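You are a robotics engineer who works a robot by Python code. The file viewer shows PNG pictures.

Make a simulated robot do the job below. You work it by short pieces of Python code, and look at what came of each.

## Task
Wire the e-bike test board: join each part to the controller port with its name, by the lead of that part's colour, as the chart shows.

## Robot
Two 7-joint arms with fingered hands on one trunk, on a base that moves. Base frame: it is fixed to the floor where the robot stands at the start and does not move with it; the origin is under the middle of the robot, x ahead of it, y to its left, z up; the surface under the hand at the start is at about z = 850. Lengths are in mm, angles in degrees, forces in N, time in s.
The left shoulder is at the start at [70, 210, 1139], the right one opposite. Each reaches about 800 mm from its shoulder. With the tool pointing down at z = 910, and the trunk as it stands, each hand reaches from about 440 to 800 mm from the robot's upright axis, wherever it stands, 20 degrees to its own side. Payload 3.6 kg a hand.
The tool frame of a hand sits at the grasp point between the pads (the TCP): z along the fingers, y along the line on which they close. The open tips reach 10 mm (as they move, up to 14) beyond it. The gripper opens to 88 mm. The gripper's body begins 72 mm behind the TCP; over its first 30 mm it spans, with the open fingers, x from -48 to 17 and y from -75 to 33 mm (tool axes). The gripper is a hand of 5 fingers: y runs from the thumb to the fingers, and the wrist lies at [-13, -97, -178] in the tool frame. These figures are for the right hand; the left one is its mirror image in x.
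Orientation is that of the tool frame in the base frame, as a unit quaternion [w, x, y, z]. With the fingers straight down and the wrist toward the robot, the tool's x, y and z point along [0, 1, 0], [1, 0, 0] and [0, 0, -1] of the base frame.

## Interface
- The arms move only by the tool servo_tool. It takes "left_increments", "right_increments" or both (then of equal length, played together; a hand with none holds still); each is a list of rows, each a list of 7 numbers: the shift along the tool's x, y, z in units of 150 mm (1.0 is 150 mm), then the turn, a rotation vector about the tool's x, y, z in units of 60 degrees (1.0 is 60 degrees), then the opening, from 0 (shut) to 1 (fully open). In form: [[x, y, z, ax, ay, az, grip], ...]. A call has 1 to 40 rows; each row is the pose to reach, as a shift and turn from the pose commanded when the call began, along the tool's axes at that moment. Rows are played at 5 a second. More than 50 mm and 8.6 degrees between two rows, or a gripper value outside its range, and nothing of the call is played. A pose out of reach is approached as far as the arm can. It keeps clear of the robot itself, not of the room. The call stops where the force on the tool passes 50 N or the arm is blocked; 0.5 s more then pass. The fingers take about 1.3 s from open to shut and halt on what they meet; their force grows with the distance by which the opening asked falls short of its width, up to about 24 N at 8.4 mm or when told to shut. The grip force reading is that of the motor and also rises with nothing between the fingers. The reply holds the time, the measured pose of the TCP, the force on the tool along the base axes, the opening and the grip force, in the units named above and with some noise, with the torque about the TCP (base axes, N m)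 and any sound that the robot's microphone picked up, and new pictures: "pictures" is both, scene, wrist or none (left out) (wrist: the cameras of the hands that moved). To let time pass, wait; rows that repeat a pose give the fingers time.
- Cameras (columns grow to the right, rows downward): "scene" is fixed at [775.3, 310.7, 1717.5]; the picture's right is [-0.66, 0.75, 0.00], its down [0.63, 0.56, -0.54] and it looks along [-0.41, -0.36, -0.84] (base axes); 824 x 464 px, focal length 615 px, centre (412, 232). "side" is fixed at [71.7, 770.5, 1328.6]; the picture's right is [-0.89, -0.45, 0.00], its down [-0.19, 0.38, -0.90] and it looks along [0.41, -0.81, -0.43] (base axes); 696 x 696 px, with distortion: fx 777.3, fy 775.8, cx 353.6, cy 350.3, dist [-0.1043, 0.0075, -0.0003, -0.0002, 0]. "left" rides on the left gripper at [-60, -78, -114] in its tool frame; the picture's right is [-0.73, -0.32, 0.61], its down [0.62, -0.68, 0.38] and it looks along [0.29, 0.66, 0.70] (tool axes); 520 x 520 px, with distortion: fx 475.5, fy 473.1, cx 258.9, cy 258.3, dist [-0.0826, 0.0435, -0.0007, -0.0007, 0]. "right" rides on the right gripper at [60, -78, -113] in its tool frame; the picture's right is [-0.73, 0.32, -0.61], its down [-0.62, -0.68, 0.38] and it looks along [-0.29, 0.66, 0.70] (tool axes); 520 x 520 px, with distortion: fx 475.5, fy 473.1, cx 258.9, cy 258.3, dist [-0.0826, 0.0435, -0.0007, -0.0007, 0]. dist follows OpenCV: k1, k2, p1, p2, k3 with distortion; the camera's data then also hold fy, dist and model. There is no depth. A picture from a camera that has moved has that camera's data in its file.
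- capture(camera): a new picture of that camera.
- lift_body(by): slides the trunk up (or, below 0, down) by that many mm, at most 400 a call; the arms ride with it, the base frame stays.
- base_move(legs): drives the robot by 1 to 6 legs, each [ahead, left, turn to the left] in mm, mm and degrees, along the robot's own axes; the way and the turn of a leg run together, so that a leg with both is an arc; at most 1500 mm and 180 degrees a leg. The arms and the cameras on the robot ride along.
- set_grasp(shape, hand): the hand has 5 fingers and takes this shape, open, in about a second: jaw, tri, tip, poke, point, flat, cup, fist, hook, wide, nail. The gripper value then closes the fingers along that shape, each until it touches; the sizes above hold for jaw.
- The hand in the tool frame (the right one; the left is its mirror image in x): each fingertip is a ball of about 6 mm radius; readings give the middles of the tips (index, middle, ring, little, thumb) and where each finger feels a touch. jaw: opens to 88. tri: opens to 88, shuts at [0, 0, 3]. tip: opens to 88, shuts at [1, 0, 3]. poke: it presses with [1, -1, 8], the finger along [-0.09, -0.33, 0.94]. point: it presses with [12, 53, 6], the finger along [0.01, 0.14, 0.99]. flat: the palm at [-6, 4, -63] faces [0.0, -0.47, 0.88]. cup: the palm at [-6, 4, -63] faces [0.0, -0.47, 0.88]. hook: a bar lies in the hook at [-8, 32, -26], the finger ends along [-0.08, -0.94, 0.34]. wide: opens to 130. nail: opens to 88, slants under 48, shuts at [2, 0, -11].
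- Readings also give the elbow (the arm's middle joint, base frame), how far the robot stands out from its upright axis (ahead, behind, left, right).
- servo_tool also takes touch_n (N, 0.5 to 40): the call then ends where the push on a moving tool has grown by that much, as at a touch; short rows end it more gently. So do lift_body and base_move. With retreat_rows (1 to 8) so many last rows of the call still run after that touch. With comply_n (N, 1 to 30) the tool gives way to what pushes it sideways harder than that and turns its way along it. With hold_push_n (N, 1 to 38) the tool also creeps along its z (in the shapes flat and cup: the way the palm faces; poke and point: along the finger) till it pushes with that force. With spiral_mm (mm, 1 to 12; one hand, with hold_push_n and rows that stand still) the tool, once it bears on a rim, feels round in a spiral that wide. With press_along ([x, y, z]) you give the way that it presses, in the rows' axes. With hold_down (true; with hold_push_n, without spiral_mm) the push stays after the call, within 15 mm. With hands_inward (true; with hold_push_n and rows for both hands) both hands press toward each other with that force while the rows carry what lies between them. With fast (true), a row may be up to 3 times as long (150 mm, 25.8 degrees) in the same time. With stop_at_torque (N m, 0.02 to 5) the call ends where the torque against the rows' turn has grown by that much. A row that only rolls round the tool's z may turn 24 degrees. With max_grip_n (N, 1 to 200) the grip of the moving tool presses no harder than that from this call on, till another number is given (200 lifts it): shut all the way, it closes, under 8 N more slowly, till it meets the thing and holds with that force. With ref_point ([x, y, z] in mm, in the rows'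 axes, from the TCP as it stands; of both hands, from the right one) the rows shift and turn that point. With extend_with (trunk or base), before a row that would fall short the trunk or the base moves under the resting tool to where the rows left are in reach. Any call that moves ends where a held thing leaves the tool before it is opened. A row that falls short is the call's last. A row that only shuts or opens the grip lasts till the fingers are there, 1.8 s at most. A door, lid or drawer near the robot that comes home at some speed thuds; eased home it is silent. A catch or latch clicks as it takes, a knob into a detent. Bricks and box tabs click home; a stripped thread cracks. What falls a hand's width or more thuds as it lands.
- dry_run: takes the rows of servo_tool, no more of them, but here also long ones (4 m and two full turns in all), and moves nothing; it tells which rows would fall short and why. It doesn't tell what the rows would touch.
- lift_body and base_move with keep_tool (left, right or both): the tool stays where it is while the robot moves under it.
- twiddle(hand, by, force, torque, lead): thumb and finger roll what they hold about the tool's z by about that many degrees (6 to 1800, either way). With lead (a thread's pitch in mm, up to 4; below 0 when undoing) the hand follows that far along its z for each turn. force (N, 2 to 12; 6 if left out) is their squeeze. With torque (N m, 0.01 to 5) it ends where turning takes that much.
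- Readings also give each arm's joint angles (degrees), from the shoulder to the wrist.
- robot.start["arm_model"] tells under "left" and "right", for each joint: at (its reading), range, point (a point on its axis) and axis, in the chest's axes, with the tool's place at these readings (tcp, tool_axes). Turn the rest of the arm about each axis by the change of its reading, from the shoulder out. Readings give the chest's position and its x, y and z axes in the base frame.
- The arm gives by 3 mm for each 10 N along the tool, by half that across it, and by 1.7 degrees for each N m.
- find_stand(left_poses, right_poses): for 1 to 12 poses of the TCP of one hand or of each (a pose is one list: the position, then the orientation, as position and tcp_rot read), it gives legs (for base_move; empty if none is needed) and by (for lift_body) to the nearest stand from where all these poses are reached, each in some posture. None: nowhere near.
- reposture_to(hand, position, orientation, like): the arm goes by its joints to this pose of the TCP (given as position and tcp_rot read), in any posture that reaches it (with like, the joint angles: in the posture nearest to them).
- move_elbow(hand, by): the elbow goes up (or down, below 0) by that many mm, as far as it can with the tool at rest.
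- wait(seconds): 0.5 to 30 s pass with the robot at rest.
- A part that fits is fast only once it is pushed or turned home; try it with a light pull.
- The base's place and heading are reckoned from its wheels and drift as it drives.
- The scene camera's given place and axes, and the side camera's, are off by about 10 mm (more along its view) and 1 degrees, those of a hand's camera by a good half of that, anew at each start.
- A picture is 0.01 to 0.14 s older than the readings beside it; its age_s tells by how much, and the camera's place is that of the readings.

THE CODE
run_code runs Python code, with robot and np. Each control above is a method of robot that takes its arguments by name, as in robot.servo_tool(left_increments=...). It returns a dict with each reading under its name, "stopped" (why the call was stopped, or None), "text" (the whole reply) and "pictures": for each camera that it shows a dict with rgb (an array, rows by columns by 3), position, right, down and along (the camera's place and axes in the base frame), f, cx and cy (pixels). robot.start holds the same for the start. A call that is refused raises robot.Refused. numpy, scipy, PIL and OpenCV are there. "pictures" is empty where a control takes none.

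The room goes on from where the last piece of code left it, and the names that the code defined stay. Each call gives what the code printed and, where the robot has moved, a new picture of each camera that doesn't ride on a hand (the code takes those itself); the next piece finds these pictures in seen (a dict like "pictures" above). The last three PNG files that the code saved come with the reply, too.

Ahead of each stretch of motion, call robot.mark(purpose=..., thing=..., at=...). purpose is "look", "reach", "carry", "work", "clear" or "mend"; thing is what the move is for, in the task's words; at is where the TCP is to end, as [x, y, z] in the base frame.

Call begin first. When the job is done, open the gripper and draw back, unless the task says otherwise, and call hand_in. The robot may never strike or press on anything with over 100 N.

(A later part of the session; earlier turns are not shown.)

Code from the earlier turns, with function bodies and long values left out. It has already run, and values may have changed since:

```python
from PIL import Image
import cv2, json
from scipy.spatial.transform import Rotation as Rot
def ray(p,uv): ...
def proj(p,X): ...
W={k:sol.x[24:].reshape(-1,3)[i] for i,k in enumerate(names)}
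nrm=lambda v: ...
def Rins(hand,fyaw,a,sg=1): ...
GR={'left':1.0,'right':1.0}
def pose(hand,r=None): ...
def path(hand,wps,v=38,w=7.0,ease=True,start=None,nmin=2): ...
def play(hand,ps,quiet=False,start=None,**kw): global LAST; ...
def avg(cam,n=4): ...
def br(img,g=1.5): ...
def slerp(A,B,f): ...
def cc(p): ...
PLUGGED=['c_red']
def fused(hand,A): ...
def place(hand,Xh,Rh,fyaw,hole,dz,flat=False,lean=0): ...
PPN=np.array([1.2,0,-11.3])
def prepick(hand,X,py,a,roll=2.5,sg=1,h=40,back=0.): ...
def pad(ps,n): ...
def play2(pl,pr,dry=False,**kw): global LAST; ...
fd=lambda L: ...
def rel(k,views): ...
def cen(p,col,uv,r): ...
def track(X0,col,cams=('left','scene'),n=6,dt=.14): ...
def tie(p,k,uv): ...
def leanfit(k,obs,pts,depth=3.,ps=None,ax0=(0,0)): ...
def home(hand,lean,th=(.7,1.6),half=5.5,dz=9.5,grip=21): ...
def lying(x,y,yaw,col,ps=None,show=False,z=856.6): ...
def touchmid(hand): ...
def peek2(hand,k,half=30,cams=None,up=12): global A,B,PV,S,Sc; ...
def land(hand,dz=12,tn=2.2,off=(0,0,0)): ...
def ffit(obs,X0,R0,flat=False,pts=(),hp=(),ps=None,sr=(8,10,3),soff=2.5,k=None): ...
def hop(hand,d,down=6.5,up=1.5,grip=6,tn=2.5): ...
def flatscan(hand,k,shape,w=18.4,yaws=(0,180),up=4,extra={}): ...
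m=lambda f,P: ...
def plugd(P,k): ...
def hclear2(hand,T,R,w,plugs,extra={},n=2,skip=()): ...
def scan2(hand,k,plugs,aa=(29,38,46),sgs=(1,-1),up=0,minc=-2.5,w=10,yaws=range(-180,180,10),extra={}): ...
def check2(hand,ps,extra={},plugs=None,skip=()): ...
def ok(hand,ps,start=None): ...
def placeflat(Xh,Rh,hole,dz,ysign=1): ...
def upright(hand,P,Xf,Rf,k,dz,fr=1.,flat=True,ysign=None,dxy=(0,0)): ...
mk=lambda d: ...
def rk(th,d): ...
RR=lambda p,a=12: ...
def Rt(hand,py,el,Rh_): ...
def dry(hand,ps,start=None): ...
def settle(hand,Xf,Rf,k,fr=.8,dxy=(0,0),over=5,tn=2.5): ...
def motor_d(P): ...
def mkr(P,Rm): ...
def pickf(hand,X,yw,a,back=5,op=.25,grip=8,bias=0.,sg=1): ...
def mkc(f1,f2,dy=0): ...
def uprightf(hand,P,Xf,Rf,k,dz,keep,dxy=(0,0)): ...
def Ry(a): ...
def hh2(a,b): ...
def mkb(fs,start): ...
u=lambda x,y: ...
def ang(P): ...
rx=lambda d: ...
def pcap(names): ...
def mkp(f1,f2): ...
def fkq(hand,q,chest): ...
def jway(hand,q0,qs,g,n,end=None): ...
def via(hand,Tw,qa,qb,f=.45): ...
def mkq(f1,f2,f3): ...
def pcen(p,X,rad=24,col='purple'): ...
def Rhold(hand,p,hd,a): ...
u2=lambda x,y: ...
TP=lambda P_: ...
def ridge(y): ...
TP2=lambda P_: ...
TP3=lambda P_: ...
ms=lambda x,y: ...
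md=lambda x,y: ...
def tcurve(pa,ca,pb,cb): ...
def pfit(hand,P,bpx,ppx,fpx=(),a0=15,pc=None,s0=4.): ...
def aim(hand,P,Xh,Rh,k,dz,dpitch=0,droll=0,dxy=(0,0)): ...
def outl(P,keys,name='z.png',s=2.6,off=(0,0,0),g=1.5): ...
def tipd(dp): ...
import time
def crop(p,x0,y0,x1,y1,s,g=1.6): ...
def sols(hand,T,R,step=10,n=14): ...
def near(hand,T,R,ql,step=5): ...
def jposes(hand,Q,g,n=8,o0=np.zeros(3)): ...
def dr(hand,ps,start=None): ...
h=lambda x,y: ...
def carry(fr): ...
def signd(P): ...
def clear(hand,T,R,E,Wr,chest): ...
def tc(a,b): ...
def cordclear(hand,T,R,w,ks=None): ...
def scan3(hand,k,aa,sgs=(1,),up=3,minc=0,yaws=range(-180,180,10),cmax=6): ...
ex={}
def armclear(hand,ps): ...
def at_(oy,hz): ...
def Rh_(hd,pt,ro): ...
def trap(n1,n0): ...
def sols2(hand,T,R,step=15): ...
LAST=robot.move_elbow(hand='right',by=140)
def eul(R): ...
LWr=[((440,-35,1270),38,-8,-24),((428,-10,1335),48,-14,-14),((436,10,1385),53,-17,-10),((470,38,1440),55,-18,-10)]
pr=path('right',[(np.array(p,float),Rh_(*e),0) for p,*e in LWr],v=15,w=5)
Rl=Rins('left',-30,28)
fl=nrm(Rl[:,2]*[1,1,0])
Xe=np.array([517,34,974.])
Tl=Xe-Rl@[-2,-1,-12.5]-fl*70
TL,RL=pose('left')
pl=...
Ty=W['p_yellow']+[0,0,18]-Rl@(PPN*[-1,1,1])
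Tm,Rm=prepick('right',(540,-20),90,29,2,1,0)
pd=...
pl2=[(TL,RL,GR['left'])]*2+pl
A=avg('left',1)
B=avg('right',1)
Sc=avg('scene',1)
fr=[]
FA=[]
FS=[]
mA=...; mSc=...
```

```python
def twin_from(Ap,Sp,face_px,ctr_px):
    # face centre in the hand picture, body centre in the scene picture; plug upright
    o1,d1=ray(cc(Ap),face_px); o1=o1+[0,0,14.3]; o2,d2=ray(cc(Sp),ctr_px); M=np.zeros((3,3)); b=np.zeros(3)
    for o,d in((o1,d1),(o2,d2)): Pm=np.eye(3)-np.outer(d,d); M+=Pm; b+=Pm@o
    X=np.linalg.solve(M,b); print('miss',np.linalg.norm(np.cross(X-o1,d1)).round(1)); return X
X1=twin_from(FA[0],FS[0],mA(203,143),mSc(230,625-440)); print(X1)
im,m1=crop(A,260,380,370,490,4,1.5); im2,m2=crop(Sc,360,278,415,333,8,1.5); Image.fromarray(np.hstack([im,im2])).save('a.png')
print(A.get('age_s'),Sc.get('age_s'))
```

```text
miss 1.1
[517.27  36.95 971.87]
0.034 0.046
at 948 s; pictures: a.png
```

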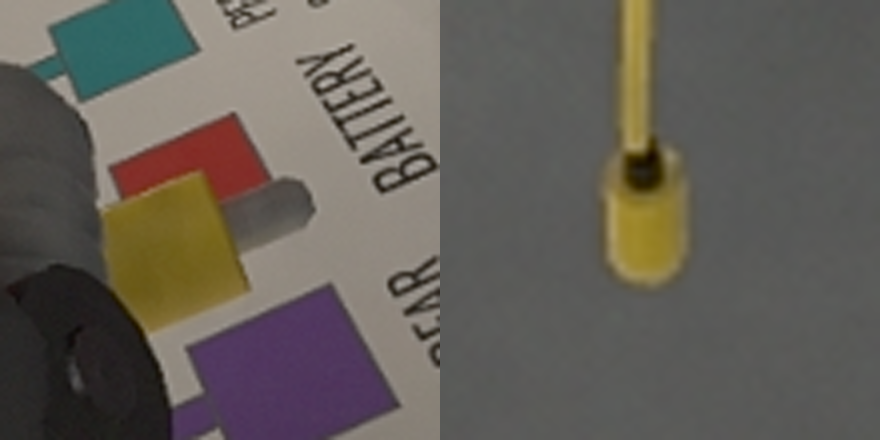

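```python
X2=twin_from(A,Sc,m1(226,230),m2(646-440,216)); print(X2)
Xm=(X1+X2)/2; print(Xm)
st=fused('left',FA[0]); Tg=Xm+[0,0,3.5]-Rl@np.array([-2,-1,-12.5])
ps=path('left',[(Tg-fl*22,Rl,.42),(Tg,Rl,.42)],v=16,w=5,start=st)
if ok('left',ps,st): play('left',ps,start=st)
fr=[]; FA=[]; FS=[]
for i in range(3):
    p=avg('left',1); p2=avg('scene',1); FA.append(p); FS.append(p2)
    a_,mA=crop(p,140,260,360,480,2.7,1.5); b_,mSc=crop(p2,355,275,421,341,9,1.5)
    fr.append(np.vstack([a_,b_])); time.sleep(.4)
Image.fromarray(np.hstack(fr)).save('a.png'); print(LAST['left_fingertips'])
```

```text
miss 2.1
[525.53  39.37 973.48]
[521.4   38.16 972.68]
every row is in reach
t 949.4 left pos [531.0, 30.7, 970.2] F [0.1, -0.5, -0.5] M [0.03, -0.04, -0.03] w 36.8 gf 0.1 q [29.2, 32.0, -56.5, 81.5, 111.2, -30.7, -150.5] chest 1383.4 stopped None
   > right_touch: [[3.5, 4.8, -10.6], -, -, -, [1.8, -8.6, -10.4]]
   > left joints allow a turn about the tool's z of: [160.0, -120.0]
[[-0.9, 23.8, -10.5], [8.5, -2.9, -38.7], [20.7, -5.9, -46.7], [29.7, -7.4, -51.8], [0.3, -25.1, -10.6]]
at 951 s; pictures: scene, side, a.png
```

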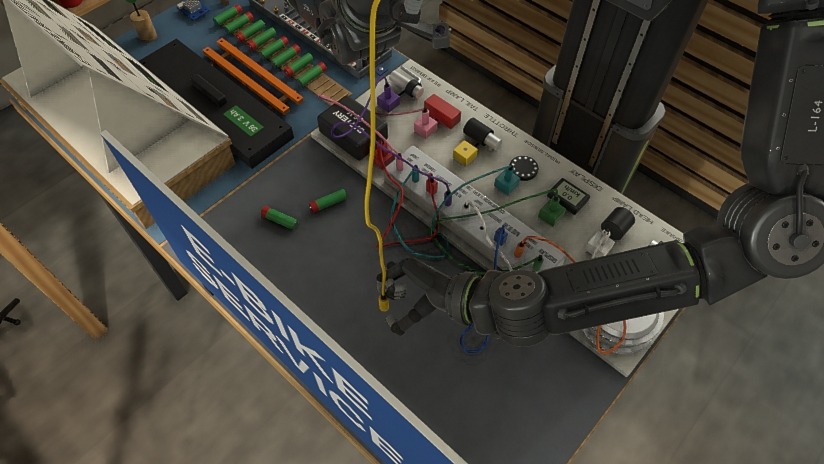

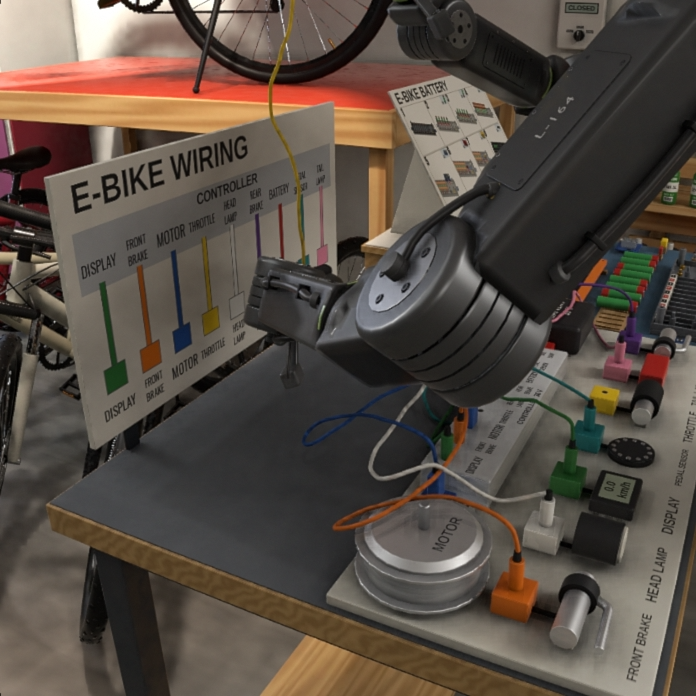

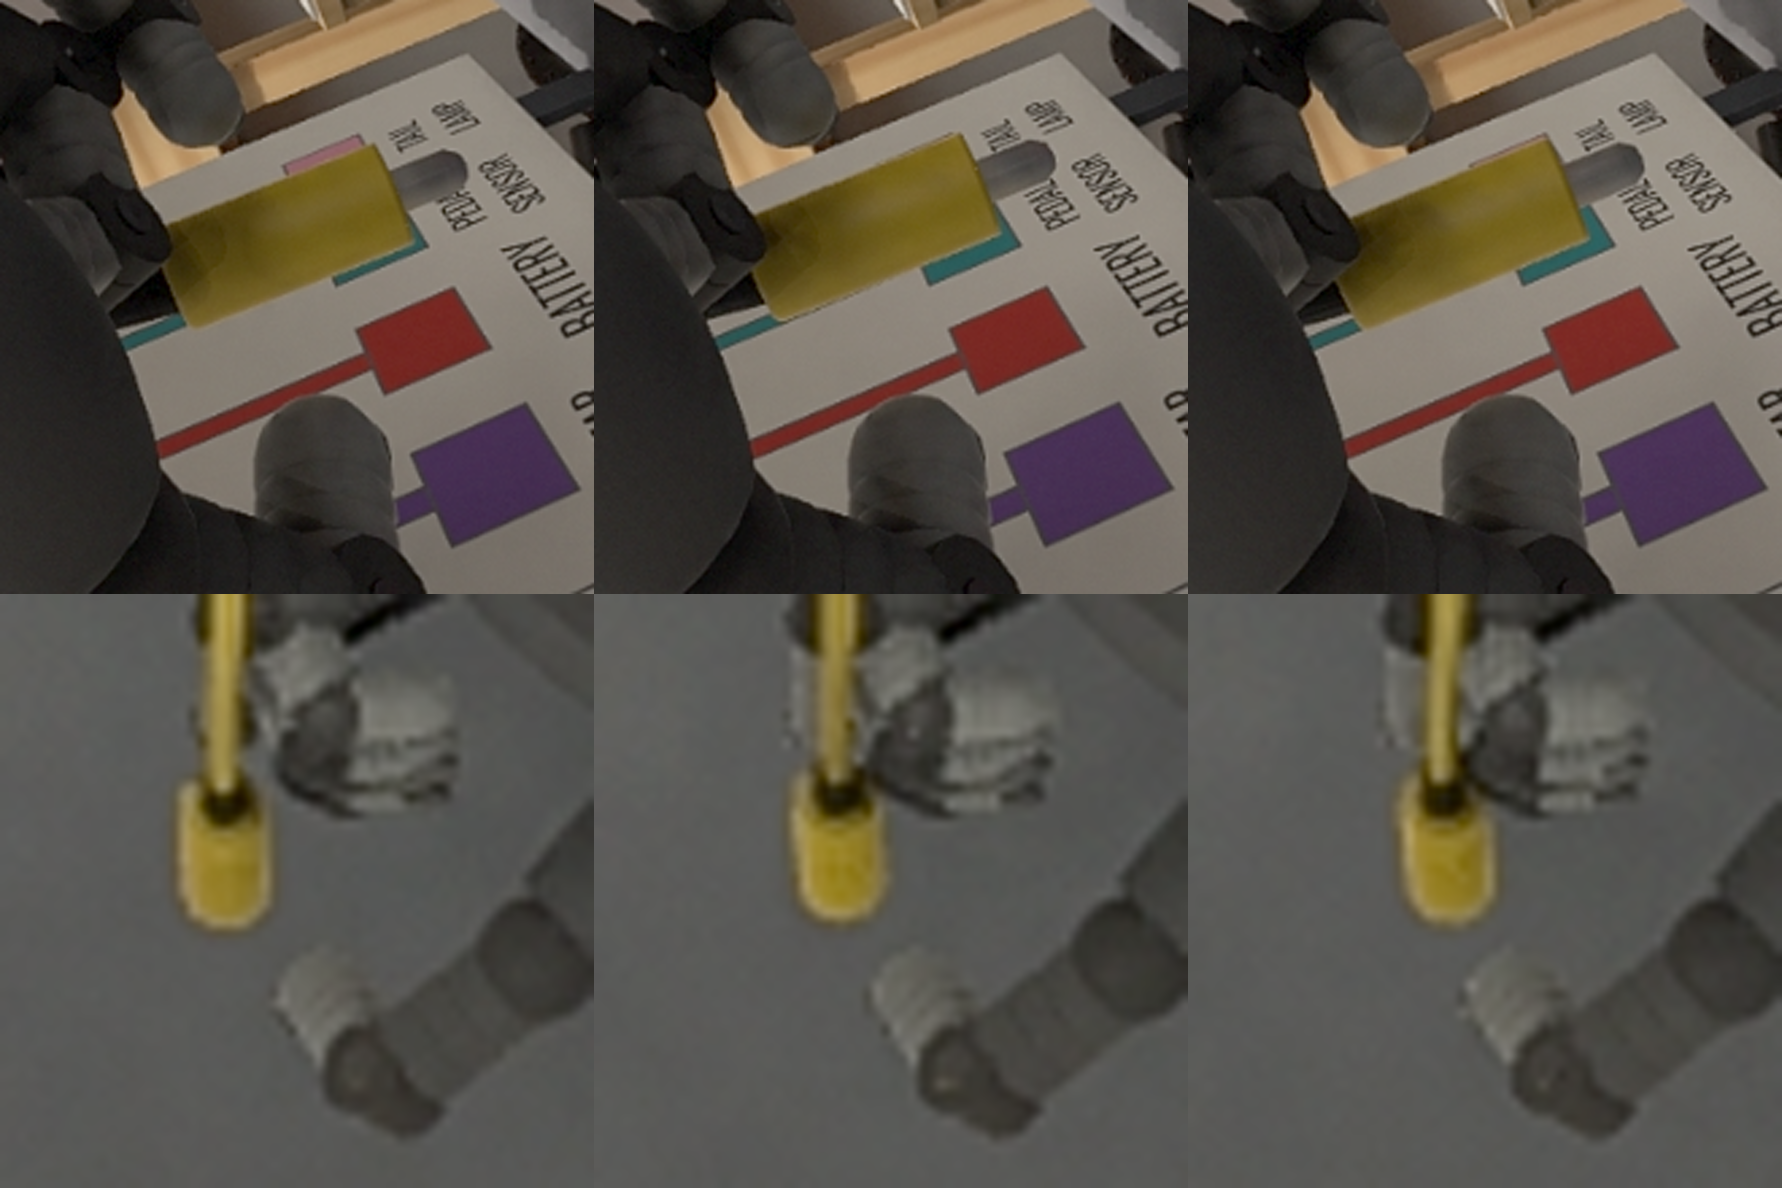

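```python
T,R=fused('left',FA[0]); tips=np.array(LAST['left_fingertips'])
for i,(fp,cp) in enumerate([((396,196),(225,853)),((983-594,186),(838-594,847)),((1571-1188,188),(1447-1188,850))]):
    X=twin_from(FA[i],FS[i],mA(*fp),mSc(cp[0],cp[1]-594)); print(X,(R.T@(X-T)).round(1))
inv=lambda uv,x0,y0,s:((np.array(uv)-[x0,y0]+.5)*s-.5).round()
for j in (0,4):
    P=T+R@tips[j]; print(j,'scene',inv(proj(cc(FS[0]),P),355,275,9)+[0,594],'hand',inv(proj(cc(FA[0]),P),140,260,2.7))
```

```text
miss 1.3
[527.9   30.34 970.07] [-1.7  2.5 -2.6]
miss 1.4
[525.39  31.89 970.46] [-2.7  2.4 -5.4]
miss 1.2
[524.32  34.09 971.29] [-3.   1.  -7.6]
0 scene [226. 716.] hand [178.  87.]
4 scene [312. 996.] hand [300. 444.]
at 951 s; pictures: none, as the robot has not moved
```

```python
T,R=fused('left',FA[0]); d=fl*5.8+R[:,1]*2
play('left',[(T+d*.5,R,.36),(T+d,R,.28),(T+d,R,.22),(T+d,R,0),(T+d,R,0)],start=(T,R),max_grip_n=6)
A=avg('left',2); Sc=avg('scene',2); print(LAST['left_fingertips'])
a_,mA=crop(A,140,260,360,480,4,1.5); b_,mSc=crop(Sc,345,265,433,353,10,1.5); Image.fromarray(np.hstack([a_,b_])).save('a.png')
```

```text
t 955.2 left pos [534.7, 25.6, 971.0] F [0.0, 0.0, 0.3] M [0.01, 0.0, 0.03] w 8.1 gf 5.7 q [29.9, 31.0, -56.7, 80.5, 110.8, -30.7, -150.2] chest 1383.4 stopped None
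   > left_mean force: [0.08, 0.1, 0.06]
   > left_touch: [[-2.4, 3.9, -10.7], -, -, -, [-2.0, -7.7, -10.6]]
   > right_mean force: [0.02, -0.04, -0.4]
   > right_touch: [[3.5, 5.5, -10.3], -, -, -, [2.0, -8.0, -10.3]]
   > left joints allow a turn about the tool's z of: [160.0, -110.0]
[[-3.7, 7.6, -11.3], [6.8, -2.6, -46.7], [21.1, -5.7, -52.2], [29.9, -7.1, -56.6], [-1.8, -13.2, -12.2]]
at 955 s; pictures: scene, side, a.png
```

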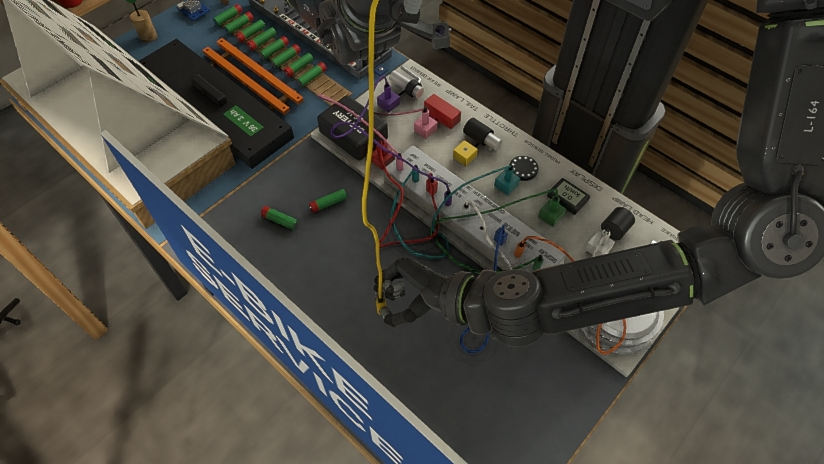

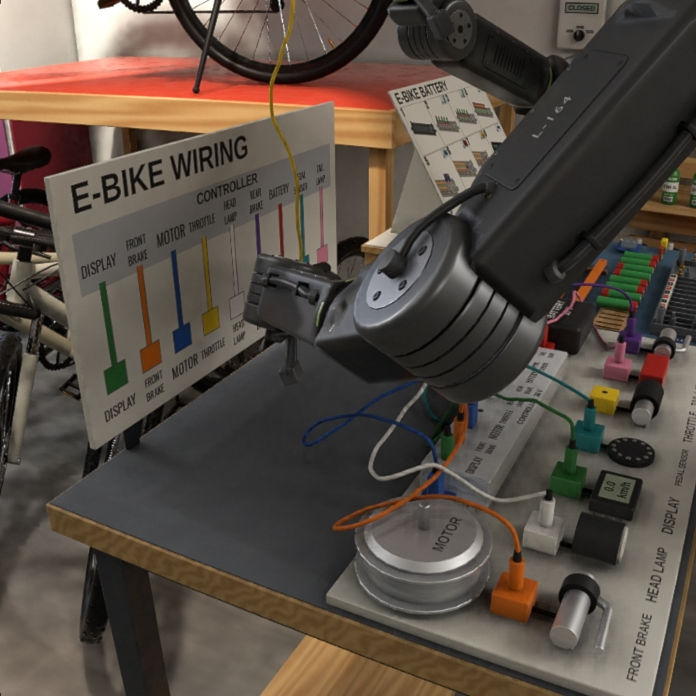

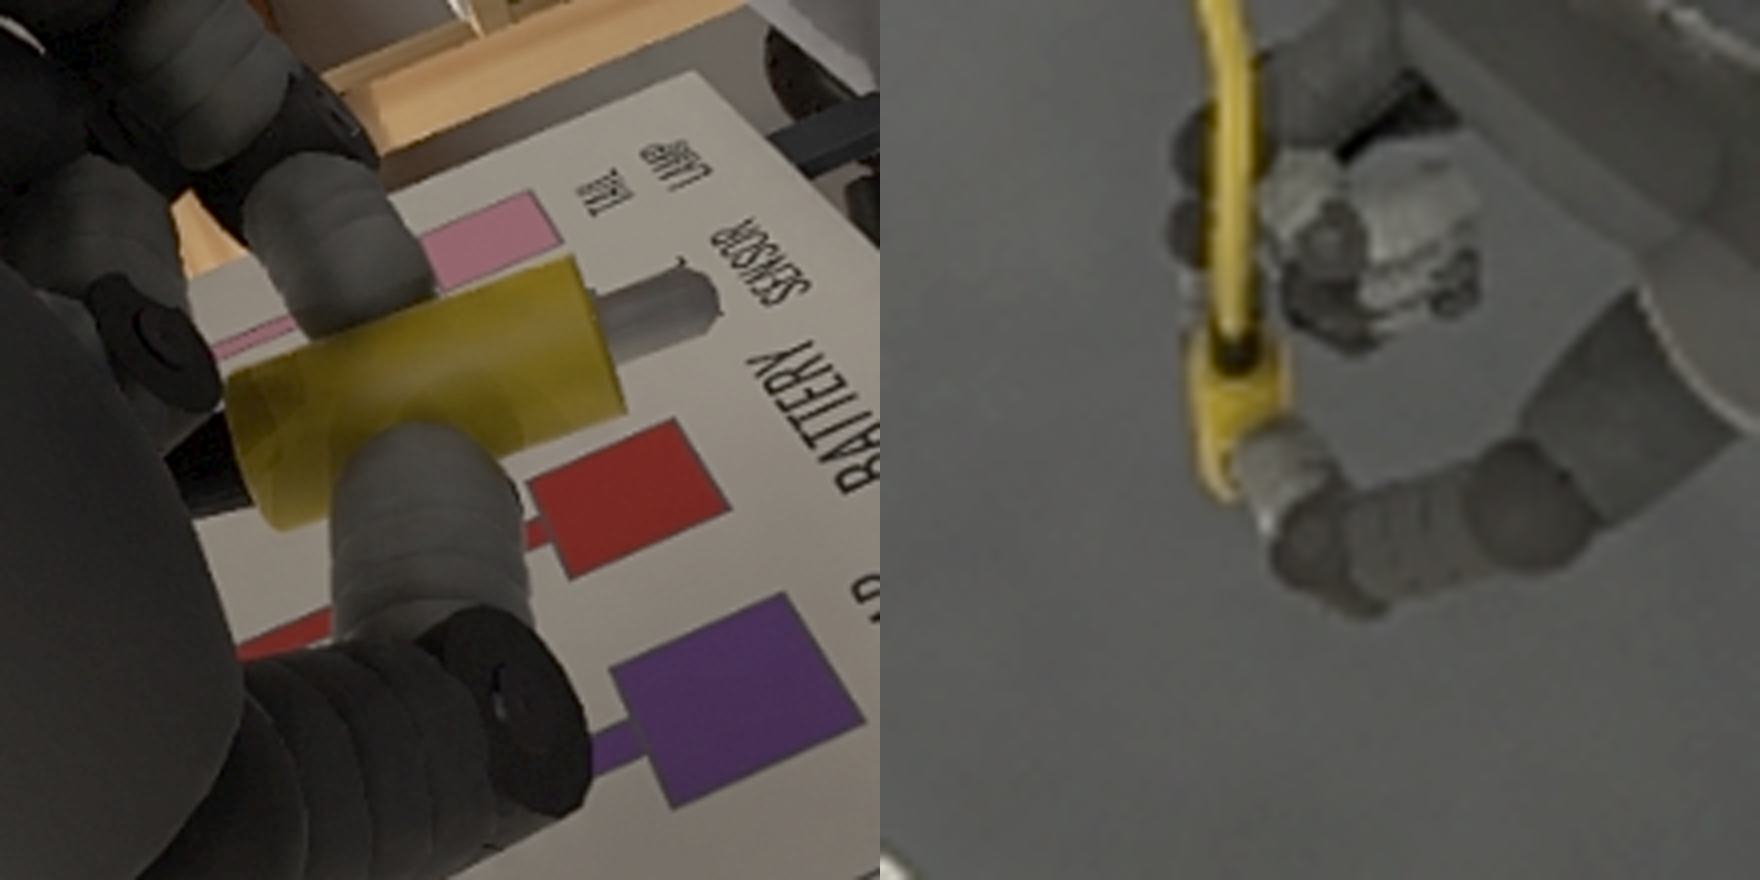

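```python
bpx=[mA(*p) for p in [(235,371),(290,351),(450,294),(520,271),(572,253),(290,531),(325,518),(520,452),(570,433),(625,412)]]
ppx=[mA(*p) for p in [(610,288),(670,269),(630,360),(690,338),(720,295)]]
XhL,RhL=pfit('left',A,bpx,ppx,a0=28,s0=1.); print(XhL,RhL[:,2])
Ti,Ri=place('left',XhL,RhL,-30,W['p_yellow'],14,lean=2); print(Ti,np.degrees(np.arcsin(-Ri[2,2])),hclear2('left',Ti-[0,0,28],Ri,10,PLUGGED,ex,3,('p_yellow',)))
TL,RL=pose('left'); TR,RR=pose('right')
pl=path('left',[(np.array([460,-2,1008.]),slerp(RL,Ri,.3),0),(np.array([355,-48,1030.]),slerp(RL,Ri,.7),0),(np.array([262,-88,1015.]),Ri,0),(np.array([205,-103,972.]),Ri,0),(Ti+[2,0,14],Ri,0),(Ti,Ri,0)],v=17,w=5)
Tm,Rm=prepick('right',(548,-15),90,29,2,1,0)
pr=path('right',[(np.array([488,22,1392.]),Rh_(48,-12,-10),0),(np.array([528,0,1345.]),Rh_(38,-2,-10),0),(np.array([552,-20,1255.]),Rh_(28,10,-10),0),(np.array([556,-40,1130.]),Rh_(15,30,-10),0),(np.array([552,-58,1000.]),slerp(Rh_(15,30,-10),Rm,.55),0),(Tm+[0,-50,70],Rm,0)],v=30,w=6.2)
print(len(pl),len(pr)); n=max(len(pl),len(pr))
pl=[(TL,RL,0)]*max(1,n-len(pl))+pl; n=max(len(pl),len(pr)); pr=pad(pr,n)
print([int(np.linalg.norm(a[0]-b[0])) for a,b in zip(pl,pr)]); print(min(hh2(a,b) for a,b in zip(pl,pr)))
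check2('left',pl,ex,skip=('p_yellow',)); check2('right',pr,ex); play2(pl,pr,dry=True)
```

```text
pfit a,tilt,s,dy,dz,scale [28.9 -3.6  2.9 -4.1  0.6 -5. ] rms 0.4 axis w [ 0.05  0.05 -1.  ]
[-5.3  -6.65 -9.7 ] [-0.87 -0.06  0.48]
[ 184.46 -114.56  923.1 ] 30.881994648134054 [(9.9, 'thr', 7), (17.4, 'disp', 79), (22.6, 'in_p_teal', 68)]
27 25
[459, 428, 397, 370, 342, 313, 287, 265, 245, 229, 217, 210, 211, 218, 227, 239, 252, 267, 283, 297, 311, 324, 337, 348, 356, 362, 366, 367]
13.838383974259642
left 28 margin [54, 54, 54, 52, 48, 43, 40, 37, 34, 31, 28, 25, 23, 21, 20, 19, 19, 18, 18, 19, 20, 21, 23, 25, 29, 32, 35, 34]
  clear [((36.2, 'thr', 5), 27), ((41.9, 'in_p_teal', 23), 26), ((48.2, 'in_p_teal', 23), 25), ((53.5, 'pu_3', 0), 15)]
right 28 margin [28, 28, 28, 29, 29, 30, 31, 32, 32, 32, 33, 34, 35, 36, 38, 39, 41, 43, 46, 45, 45, 48, 50, 51, 52, 52, 52, 52]
  clear [((62.4, 'chart', 11), 24), ((62.4, 'chart', 11), 25), ((62.4, 'chart', 11), 26), ((62.4, 'chart', 11), 27)]
28 ['every row is in reach', 'left fingertips at the last pose, as now bent (base frame): [[171.0, -115.0, 925.0], [155.0, -92.0, 951.0], [158.0, -90.0, 966.0], [160.0, -89.0, 975.0], [180.0, -97.0, 925.0]]', 'right fingertips at the last pose, as now bent (base frame): [[558.0, -62.0, 932.0], [547.0, -88.0, 959.0], [545.0, -103.0, 957.0], [544.0, -114.0, 957.0], [536.0, -64.0, 934.0]]']
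at 955 s; pictures: scene, side
```

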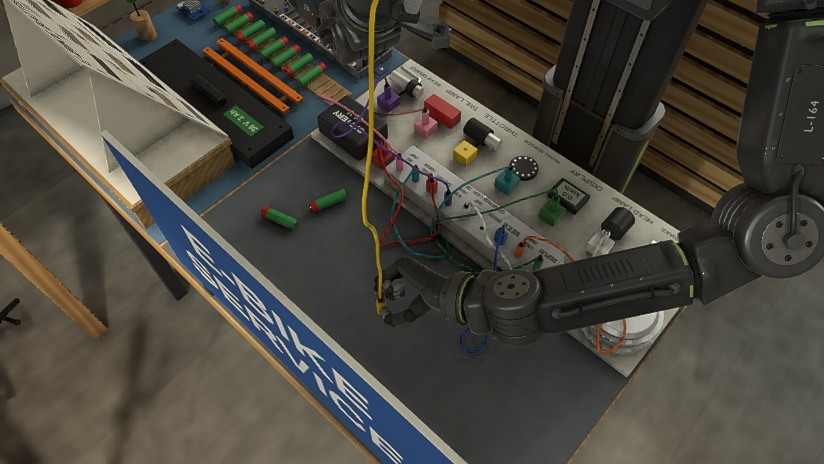

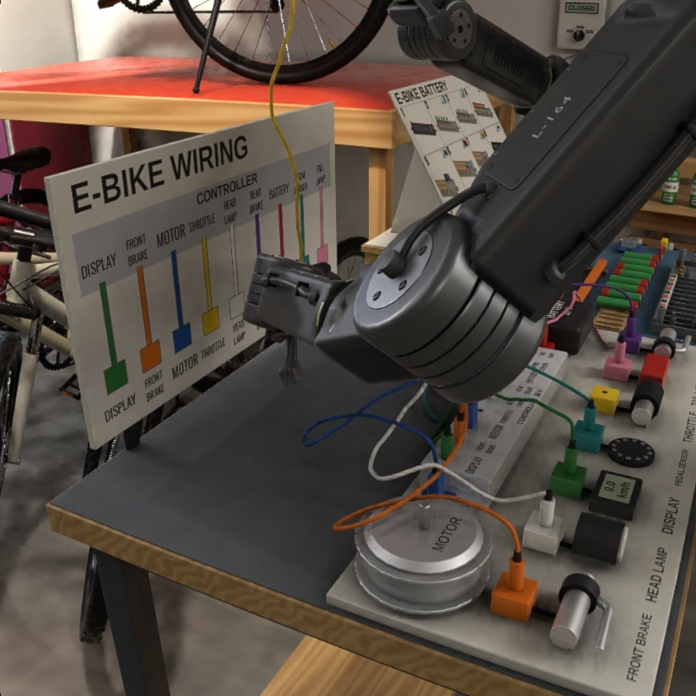

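```python
def path2(wl,wr,v=30,w=6.5):
    """paired waypoints, common timing"""
    WL=[pose('left')+(GR['left'],)]+wl; WR=[pose('right')+(GR['right'],)]+wr
    ang=lambda a,b:np.degrees(Rot.from_matrix(a.T@b).magnitude())
    dur=np.array([max(max(np.linalg.norm(X[i+1][0]-X[i][0])/v,ang(X[i][1],X[i+1][1])/w) for X in (WL,WR)) for i in range(len(wl))]); cum=np.r_[0,np.cumsum(dur)]; tot=cum[-1]
    n=int(np.ceil(tot+1.4)); wt=np.ones(n); wt[0]=.5; wt[-1]=.35; wt[-2]=.75; ss=np.cumsum(wt)/wt.sum()*tot
    def at(X,s):
        s=min(max(s,0),tot); i=min(np.searchsorted(cum,s,'right')-1,len(wl)-1); f=(s-cum[i])/dur[i]
        return X[i][0]+(X[i+1][0]-X[i][0])*f,slerp(X[i][1],X[i+1][1],f),X[i][2]+(X[i+1][2]-X[i][2])*f
    def sm(X,s):
        e=min(.7,s,tot-s); a=[at(X,s-e),at(X,s),at(X,s+e)]
        return (a[0][0]+2*a[1][0]+a[2][0])/4,Rot.from_matrix([x[1] for x in a]).mean([1,2,1]).as_matrix(),a[1][2]
    return [sm(WL,s) for s in ss],[sm(WR,s) for s in ss]
XhL=XhL+[0,3.3,0]
Ti,Ri=place('left',XhL,RhL,-30,W['p_yellow'],14,lean=1)
A3=lambda *p:np.array(p,float)
wl=[(A3(480,5,1003),slerp(RL,Ri,.2),0),(A3(370,-42,1030),slerp(RL,Ri,.6),0),(A3(270,-85,1018),Ri,0),(A3(210,-103,975),Ri,0),(Ti+[3,0,18],Ri,0),(Ti,Ri,0)]
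wr=[(A3(485,25,1415),Rh_(50,-14,-10),0),(A3(525,5,1385),Rh_(40,-5,-10),0),(A3(552,-15,1290),Rh_(30,8,-10),0),(A3(558,-35,1160),Rh_(18,26,-10),0),(A3(554,-55,1020),slerp(Rh_(18,26,-10),Rm,.55),0),(Tm+[0,-50,72],Rm,0)]
pl,pr=path2(wl,wr,v=30,w=6.5)
print(len(pl),[int(np.linalg.norm(a[0]-b[0])) for a,b in zip(pl,pr)]); print(min(hh2(a,b) for a,b in zip(pl,pr)))
check2('left',pl,ex,skip=('p_yellow',)); check2('right',pr,ex); play2(pl,pr,dry=True)
```

```text
28 [458, 432, 411, 399, 392, 389, 388, 386, 386, 391, 395, 395, 395, 396, 397, 396, 391, 387, 383, 381, 379, 376, 373, 370, 368, 366, 365, 365]
153.87931422662516
left 28 margin [54, 51, 44, 38, 33, 28, 24, 21, 20, 18, 18, 19, 21, 22, 24, 26, 27, 28, 29, 30, 31, 32, 33, 34, 35, 34, 34, 34]
  clear [((35.2, 'in_p_teal', 23), 27), ((35.9, 'in_p_teal', 23), 26), ((37.4, 'in_p_teal', 23), 25), ((39.5, 'in_p_teal', 23), 24)]
right 28 margin [28, 28, 28, 28, 28, 28, 28, 28, 29, 29, 30, 30, 31, 32, 33, 34, 35, 36, 37, 39, 41, 43, 45, 45, 47, 50, 51, 51]
  clear [((62.4, 'chart', 11), 27), ((64.0, 'chart', 11), 26), ((66.0, 'chart', 7), 25), ((66.8, 'chart', 27), 24)]
28 ['every row is in reach', 'left fingertips at the last pose, as now bent (base frame): [[172.0, -112.0, 925.0], [155.0, -89.0, 950.0], [159.0, -86.0, 965.0], [160.0, -85.0, 975.0], [182.0, -93.0, 925.0]]', 'right fingertips at the last pose, as now bent (base frame): [[558.0, -62.0, 934.0], [546.0, -88.0, 961.0], [544.0, -103.0, 959.0], [543.0, -114.0, 959.0], [536.0, -64.0, 936.0]]']
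at 955 s; pictures: scene, side
```

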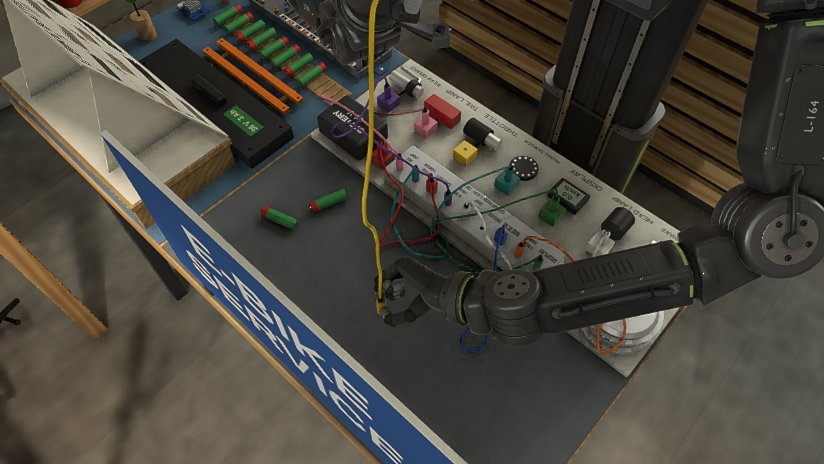

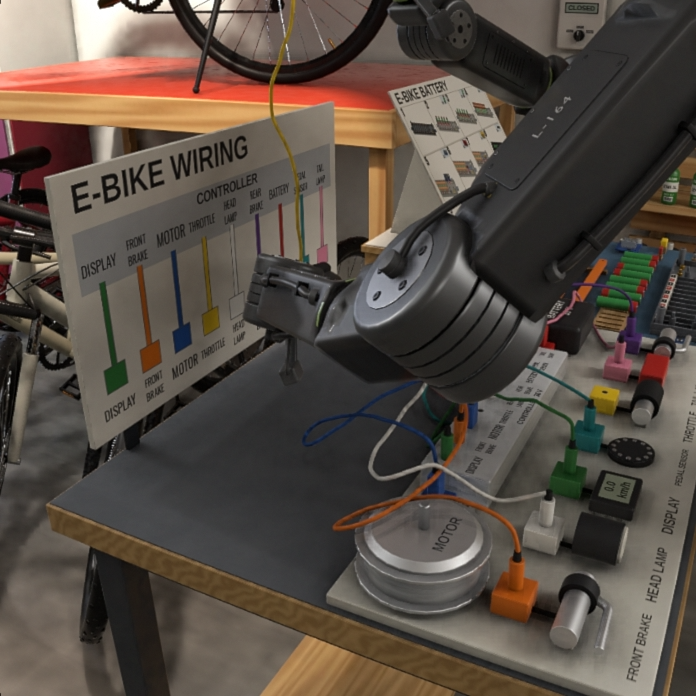

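```python
robot.mark(purpose='carry',thing='yellow lead, to the throttle socket (left hand)',at=Ti.round().tolist())
play2(pl[:20],pr[:20],max_grip_n=7)
A=avg('left',1); B=avg('right',1); S=avg('side',1); Sc=avg('scene',1)
Image.fromarray(np.hstack([cv2.resize(br(A['rgb'],1.4),(800,800)),cv2.resize(br(B['rgb'],1.4),(800,800))])).save('b.png')
im,mSc=crop(Sc,280,40,600,340,3.5,1.6); Image.fromarray(im).save('a.png')
```

```text
t 960.4 left pos [194.9, -108.2, 949.9] F [0.6, -0.1, -0.6] M [0.01, 0.0, 0.03] w 6.7 gf 7.4 q [-17.3, 24.7, -62.8, 113.5, 10.5, -15.7, -84.3] chest 1381.2 stopped None
   > left_touch: [[-2.4, 4.3, -8.7], -, -, -, [-2.1, -9.2, -10.3]]
   > right_touch: [[3.5, 5.4, -9.7], -, -, -, [2.8, -7.9, -9.7]]
   > left joints allow a turn about the tool's z of: [100.0, -90.0]
   > right joints allow a turn about the tool's z of: [80.0, -310.0]
t 960.4 right pos [555.3, -49.4, 1061.2] F [0.1, 0.5, -0.1] M [0.0, 0.03, 0.0] w 7.4 gf 3.5 q [25.0, 33.6, -55.9, 105.4, 153.2, 35.8, -101.4] chest 1381.2 stopped None
   > left_touch: [[-2.4, 4.3, -8.7], -, -, -, [-2.1, -9.2, -10.3]]
   > right_touch: [[3.5, 5.4, -9.7], -, -, -, [2.8, -7.9, -9.7]]
   > left joints allow a turn about the tool's z of: [100.0, -90.0]
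   > right joints allow a turn about the tool's z of: [80.0, -310.0]
at 960 s; pictures: scene, side, b.png, a.png
```

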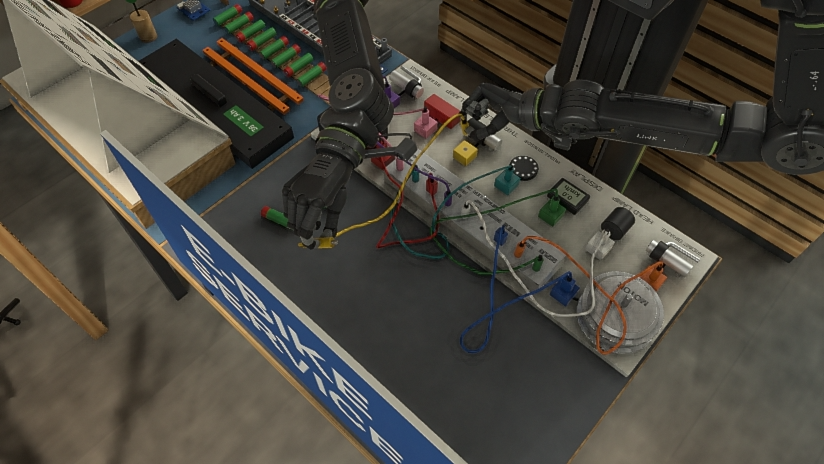

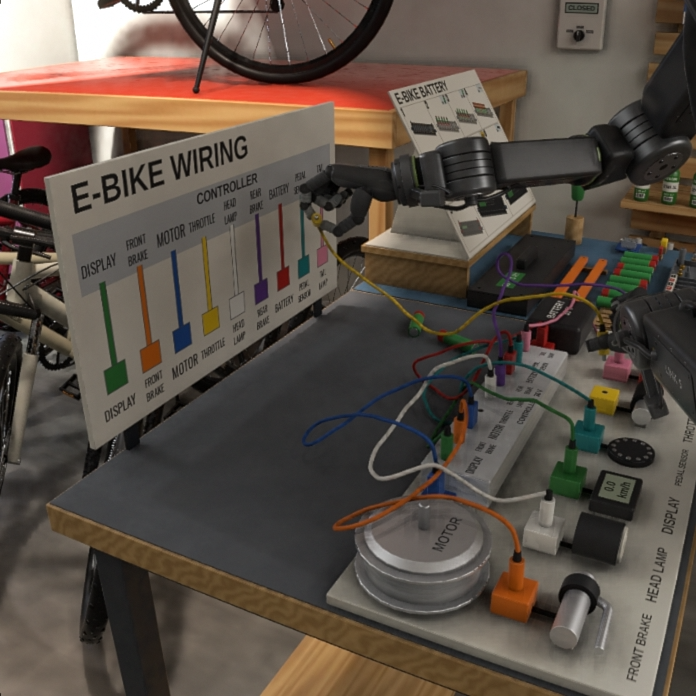

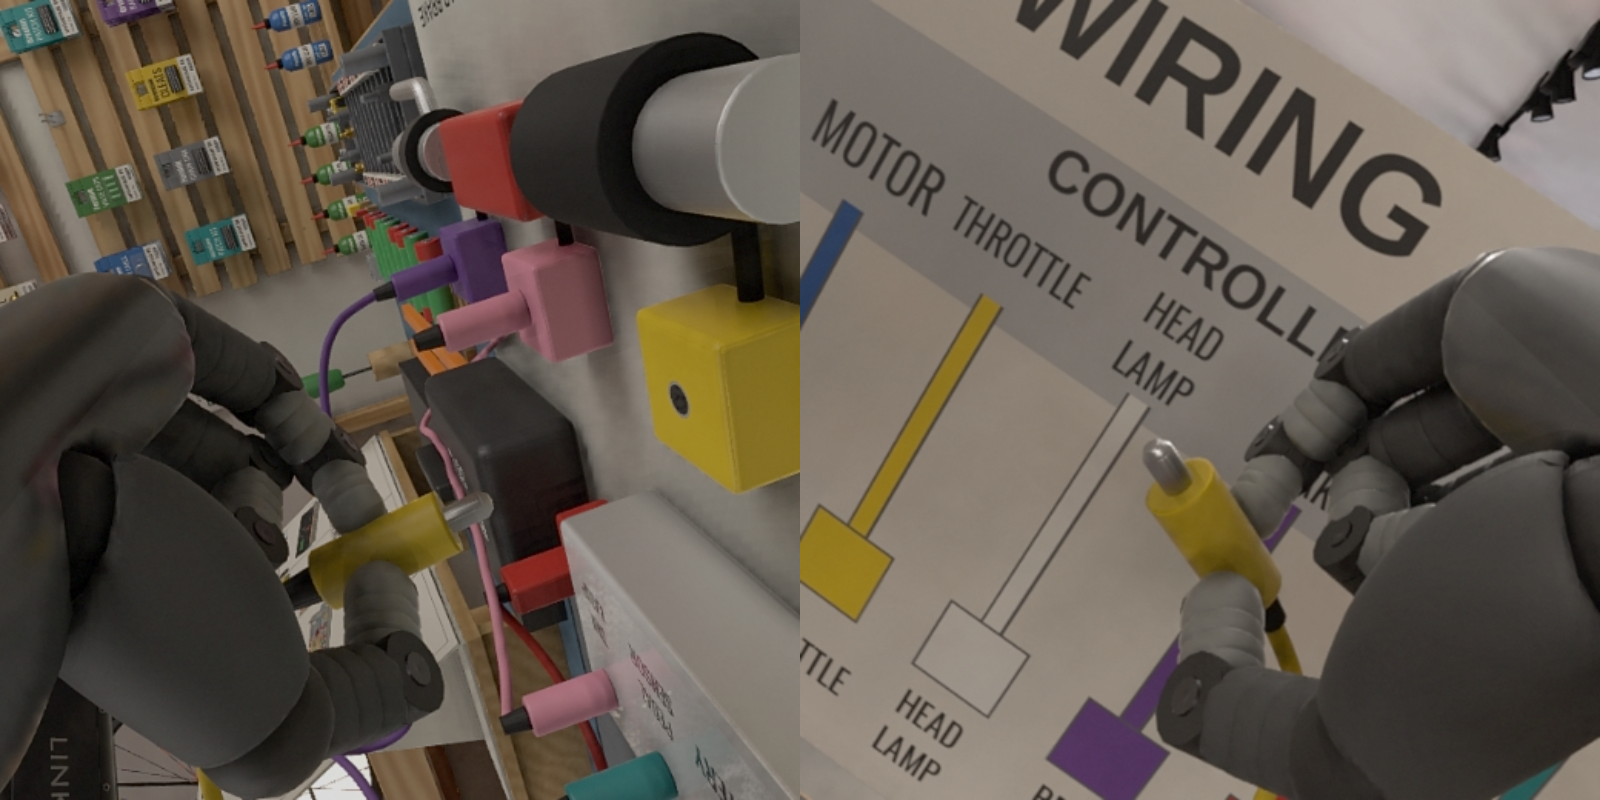

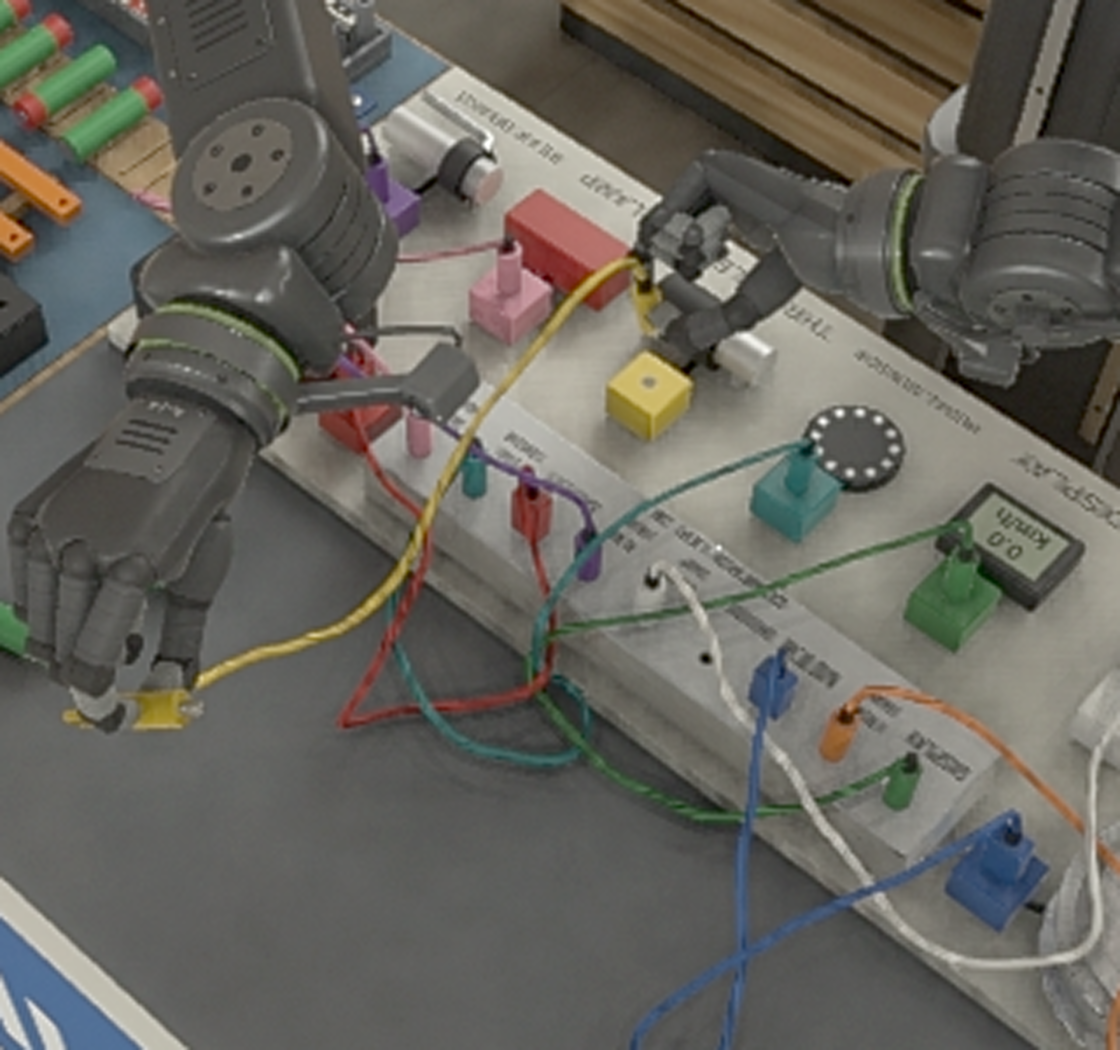

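```python
mp=peek2('left','p_yellow',half=52,up=42)
a_,mA=crop(A,140,260,360,480,4,1.5); Image.fromarray(a_).save('a.png')
```

```text
left p_yellow [558. 226.] side p_yellow [894. 543.] scene p_yellow [1529.  482.]
at 960 s; pictures: peek.png, a.png
```

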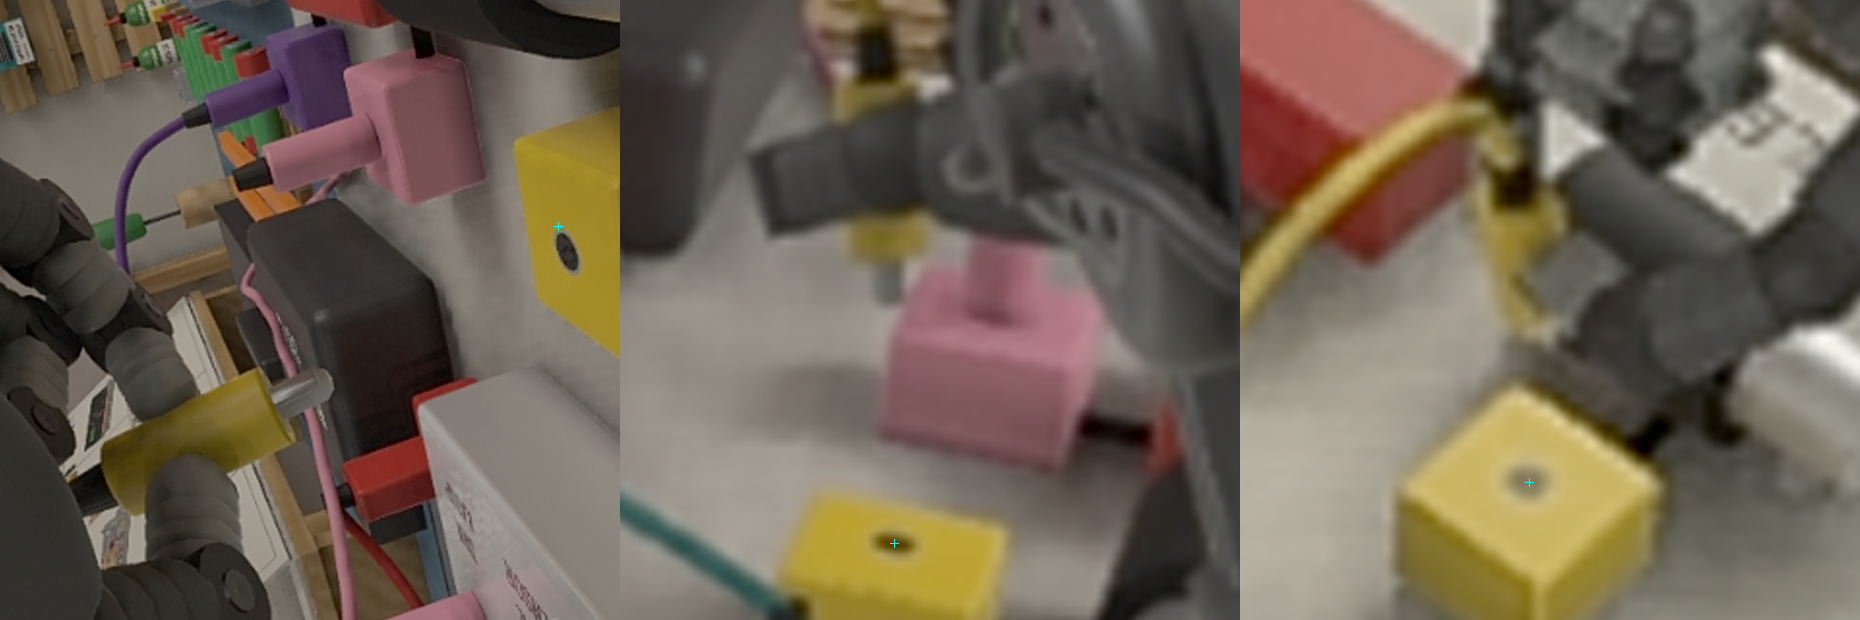

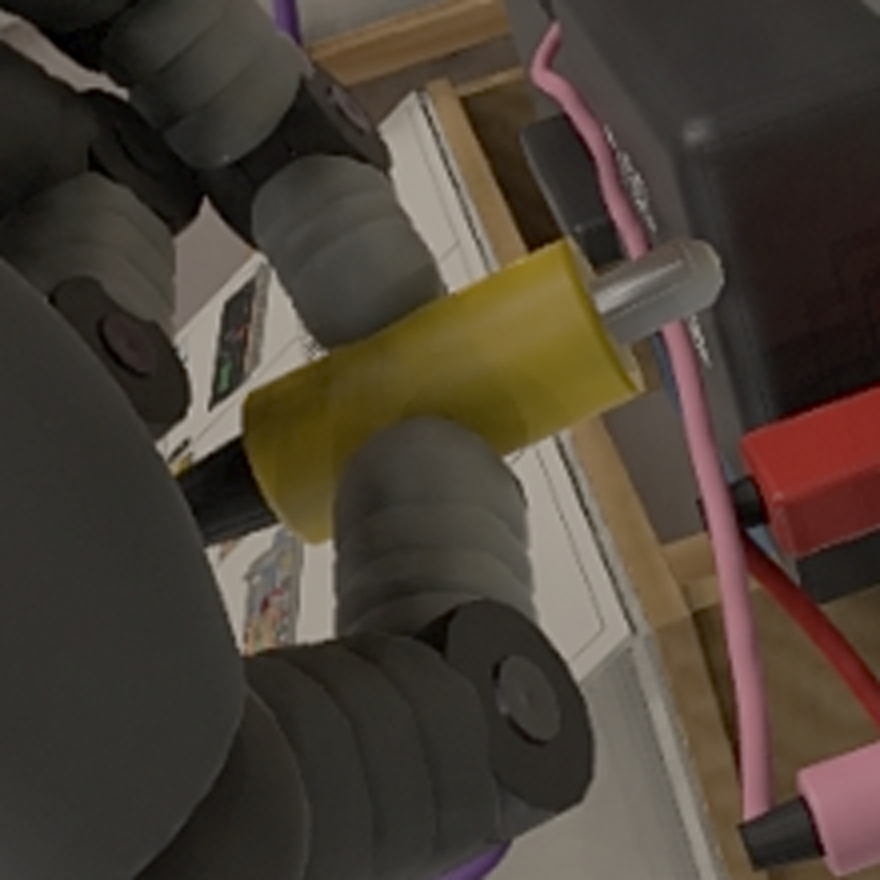

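```python
bpx=[mA(*p) for p in [(255,392),(320,359),(460,291),(520,261),(562,239),(320,544),(520,450),(580,421),(638,393)]]
ppx=[mA(*p) for p in [(600,277),(670,243),(625,345),(700,312),(723,268)]]
XhL,RhL=pfit('left',A,bpx,ppx,a0=18,s0=2.)
T,R=fused('left',A); X0=T+R@XhL; R0=R@RhL
obs=[(A,'b',bpx),(A,'p',ppx),(S,'b',[mp[1](*p) for p in [(835,100),(848,235),(928,232),(912,90)]]),(Sc,'b',[mp[2](*p) for p in [(1480,225),(1497,290),(1560,205)]])]
Xf,Rf,off=ffit(obs,X0,R0,False,pts=[(S,mp[1](889,288),21.3,.7)],hp=[(A,mp[0](567,251),W['p_yellow'],1.)],ps=[A,S,Sc],k='p_yellow',soff=4)
print(X0-W['p_yellow'],R0[:,2])
```

```text
pfit a,tilt,s,dy,dz,scale [15.7 -3.8  3.8 -3.2  0.7 -5.6] rms 0.3 axis w [-0.21  0.12 -0.97]
ffit [-1.7 -4.2  2.5  0.6 -1.   0.  -6.   2.9  2.3] res [-0.4  0.1 -0.   0.2  0.8 -0.1 -0.1 -0.3 -0.1 -0.8 -0.9 -0.8  0.2 -0.2  0.  -1.  -0.5 -2.4 -0.5 -0.1  0.1  0.3 -0.2 -0.3 -0.4] axis [-0.22  0.14 -0.96]
   ball-hole [ 6.   4.5 46.7] centre [10.7  1.5 67.3]
[12.39  5.69 64.83] [-0.21  0.12 -0.97]
at 960 s; pictures: fit.png
```

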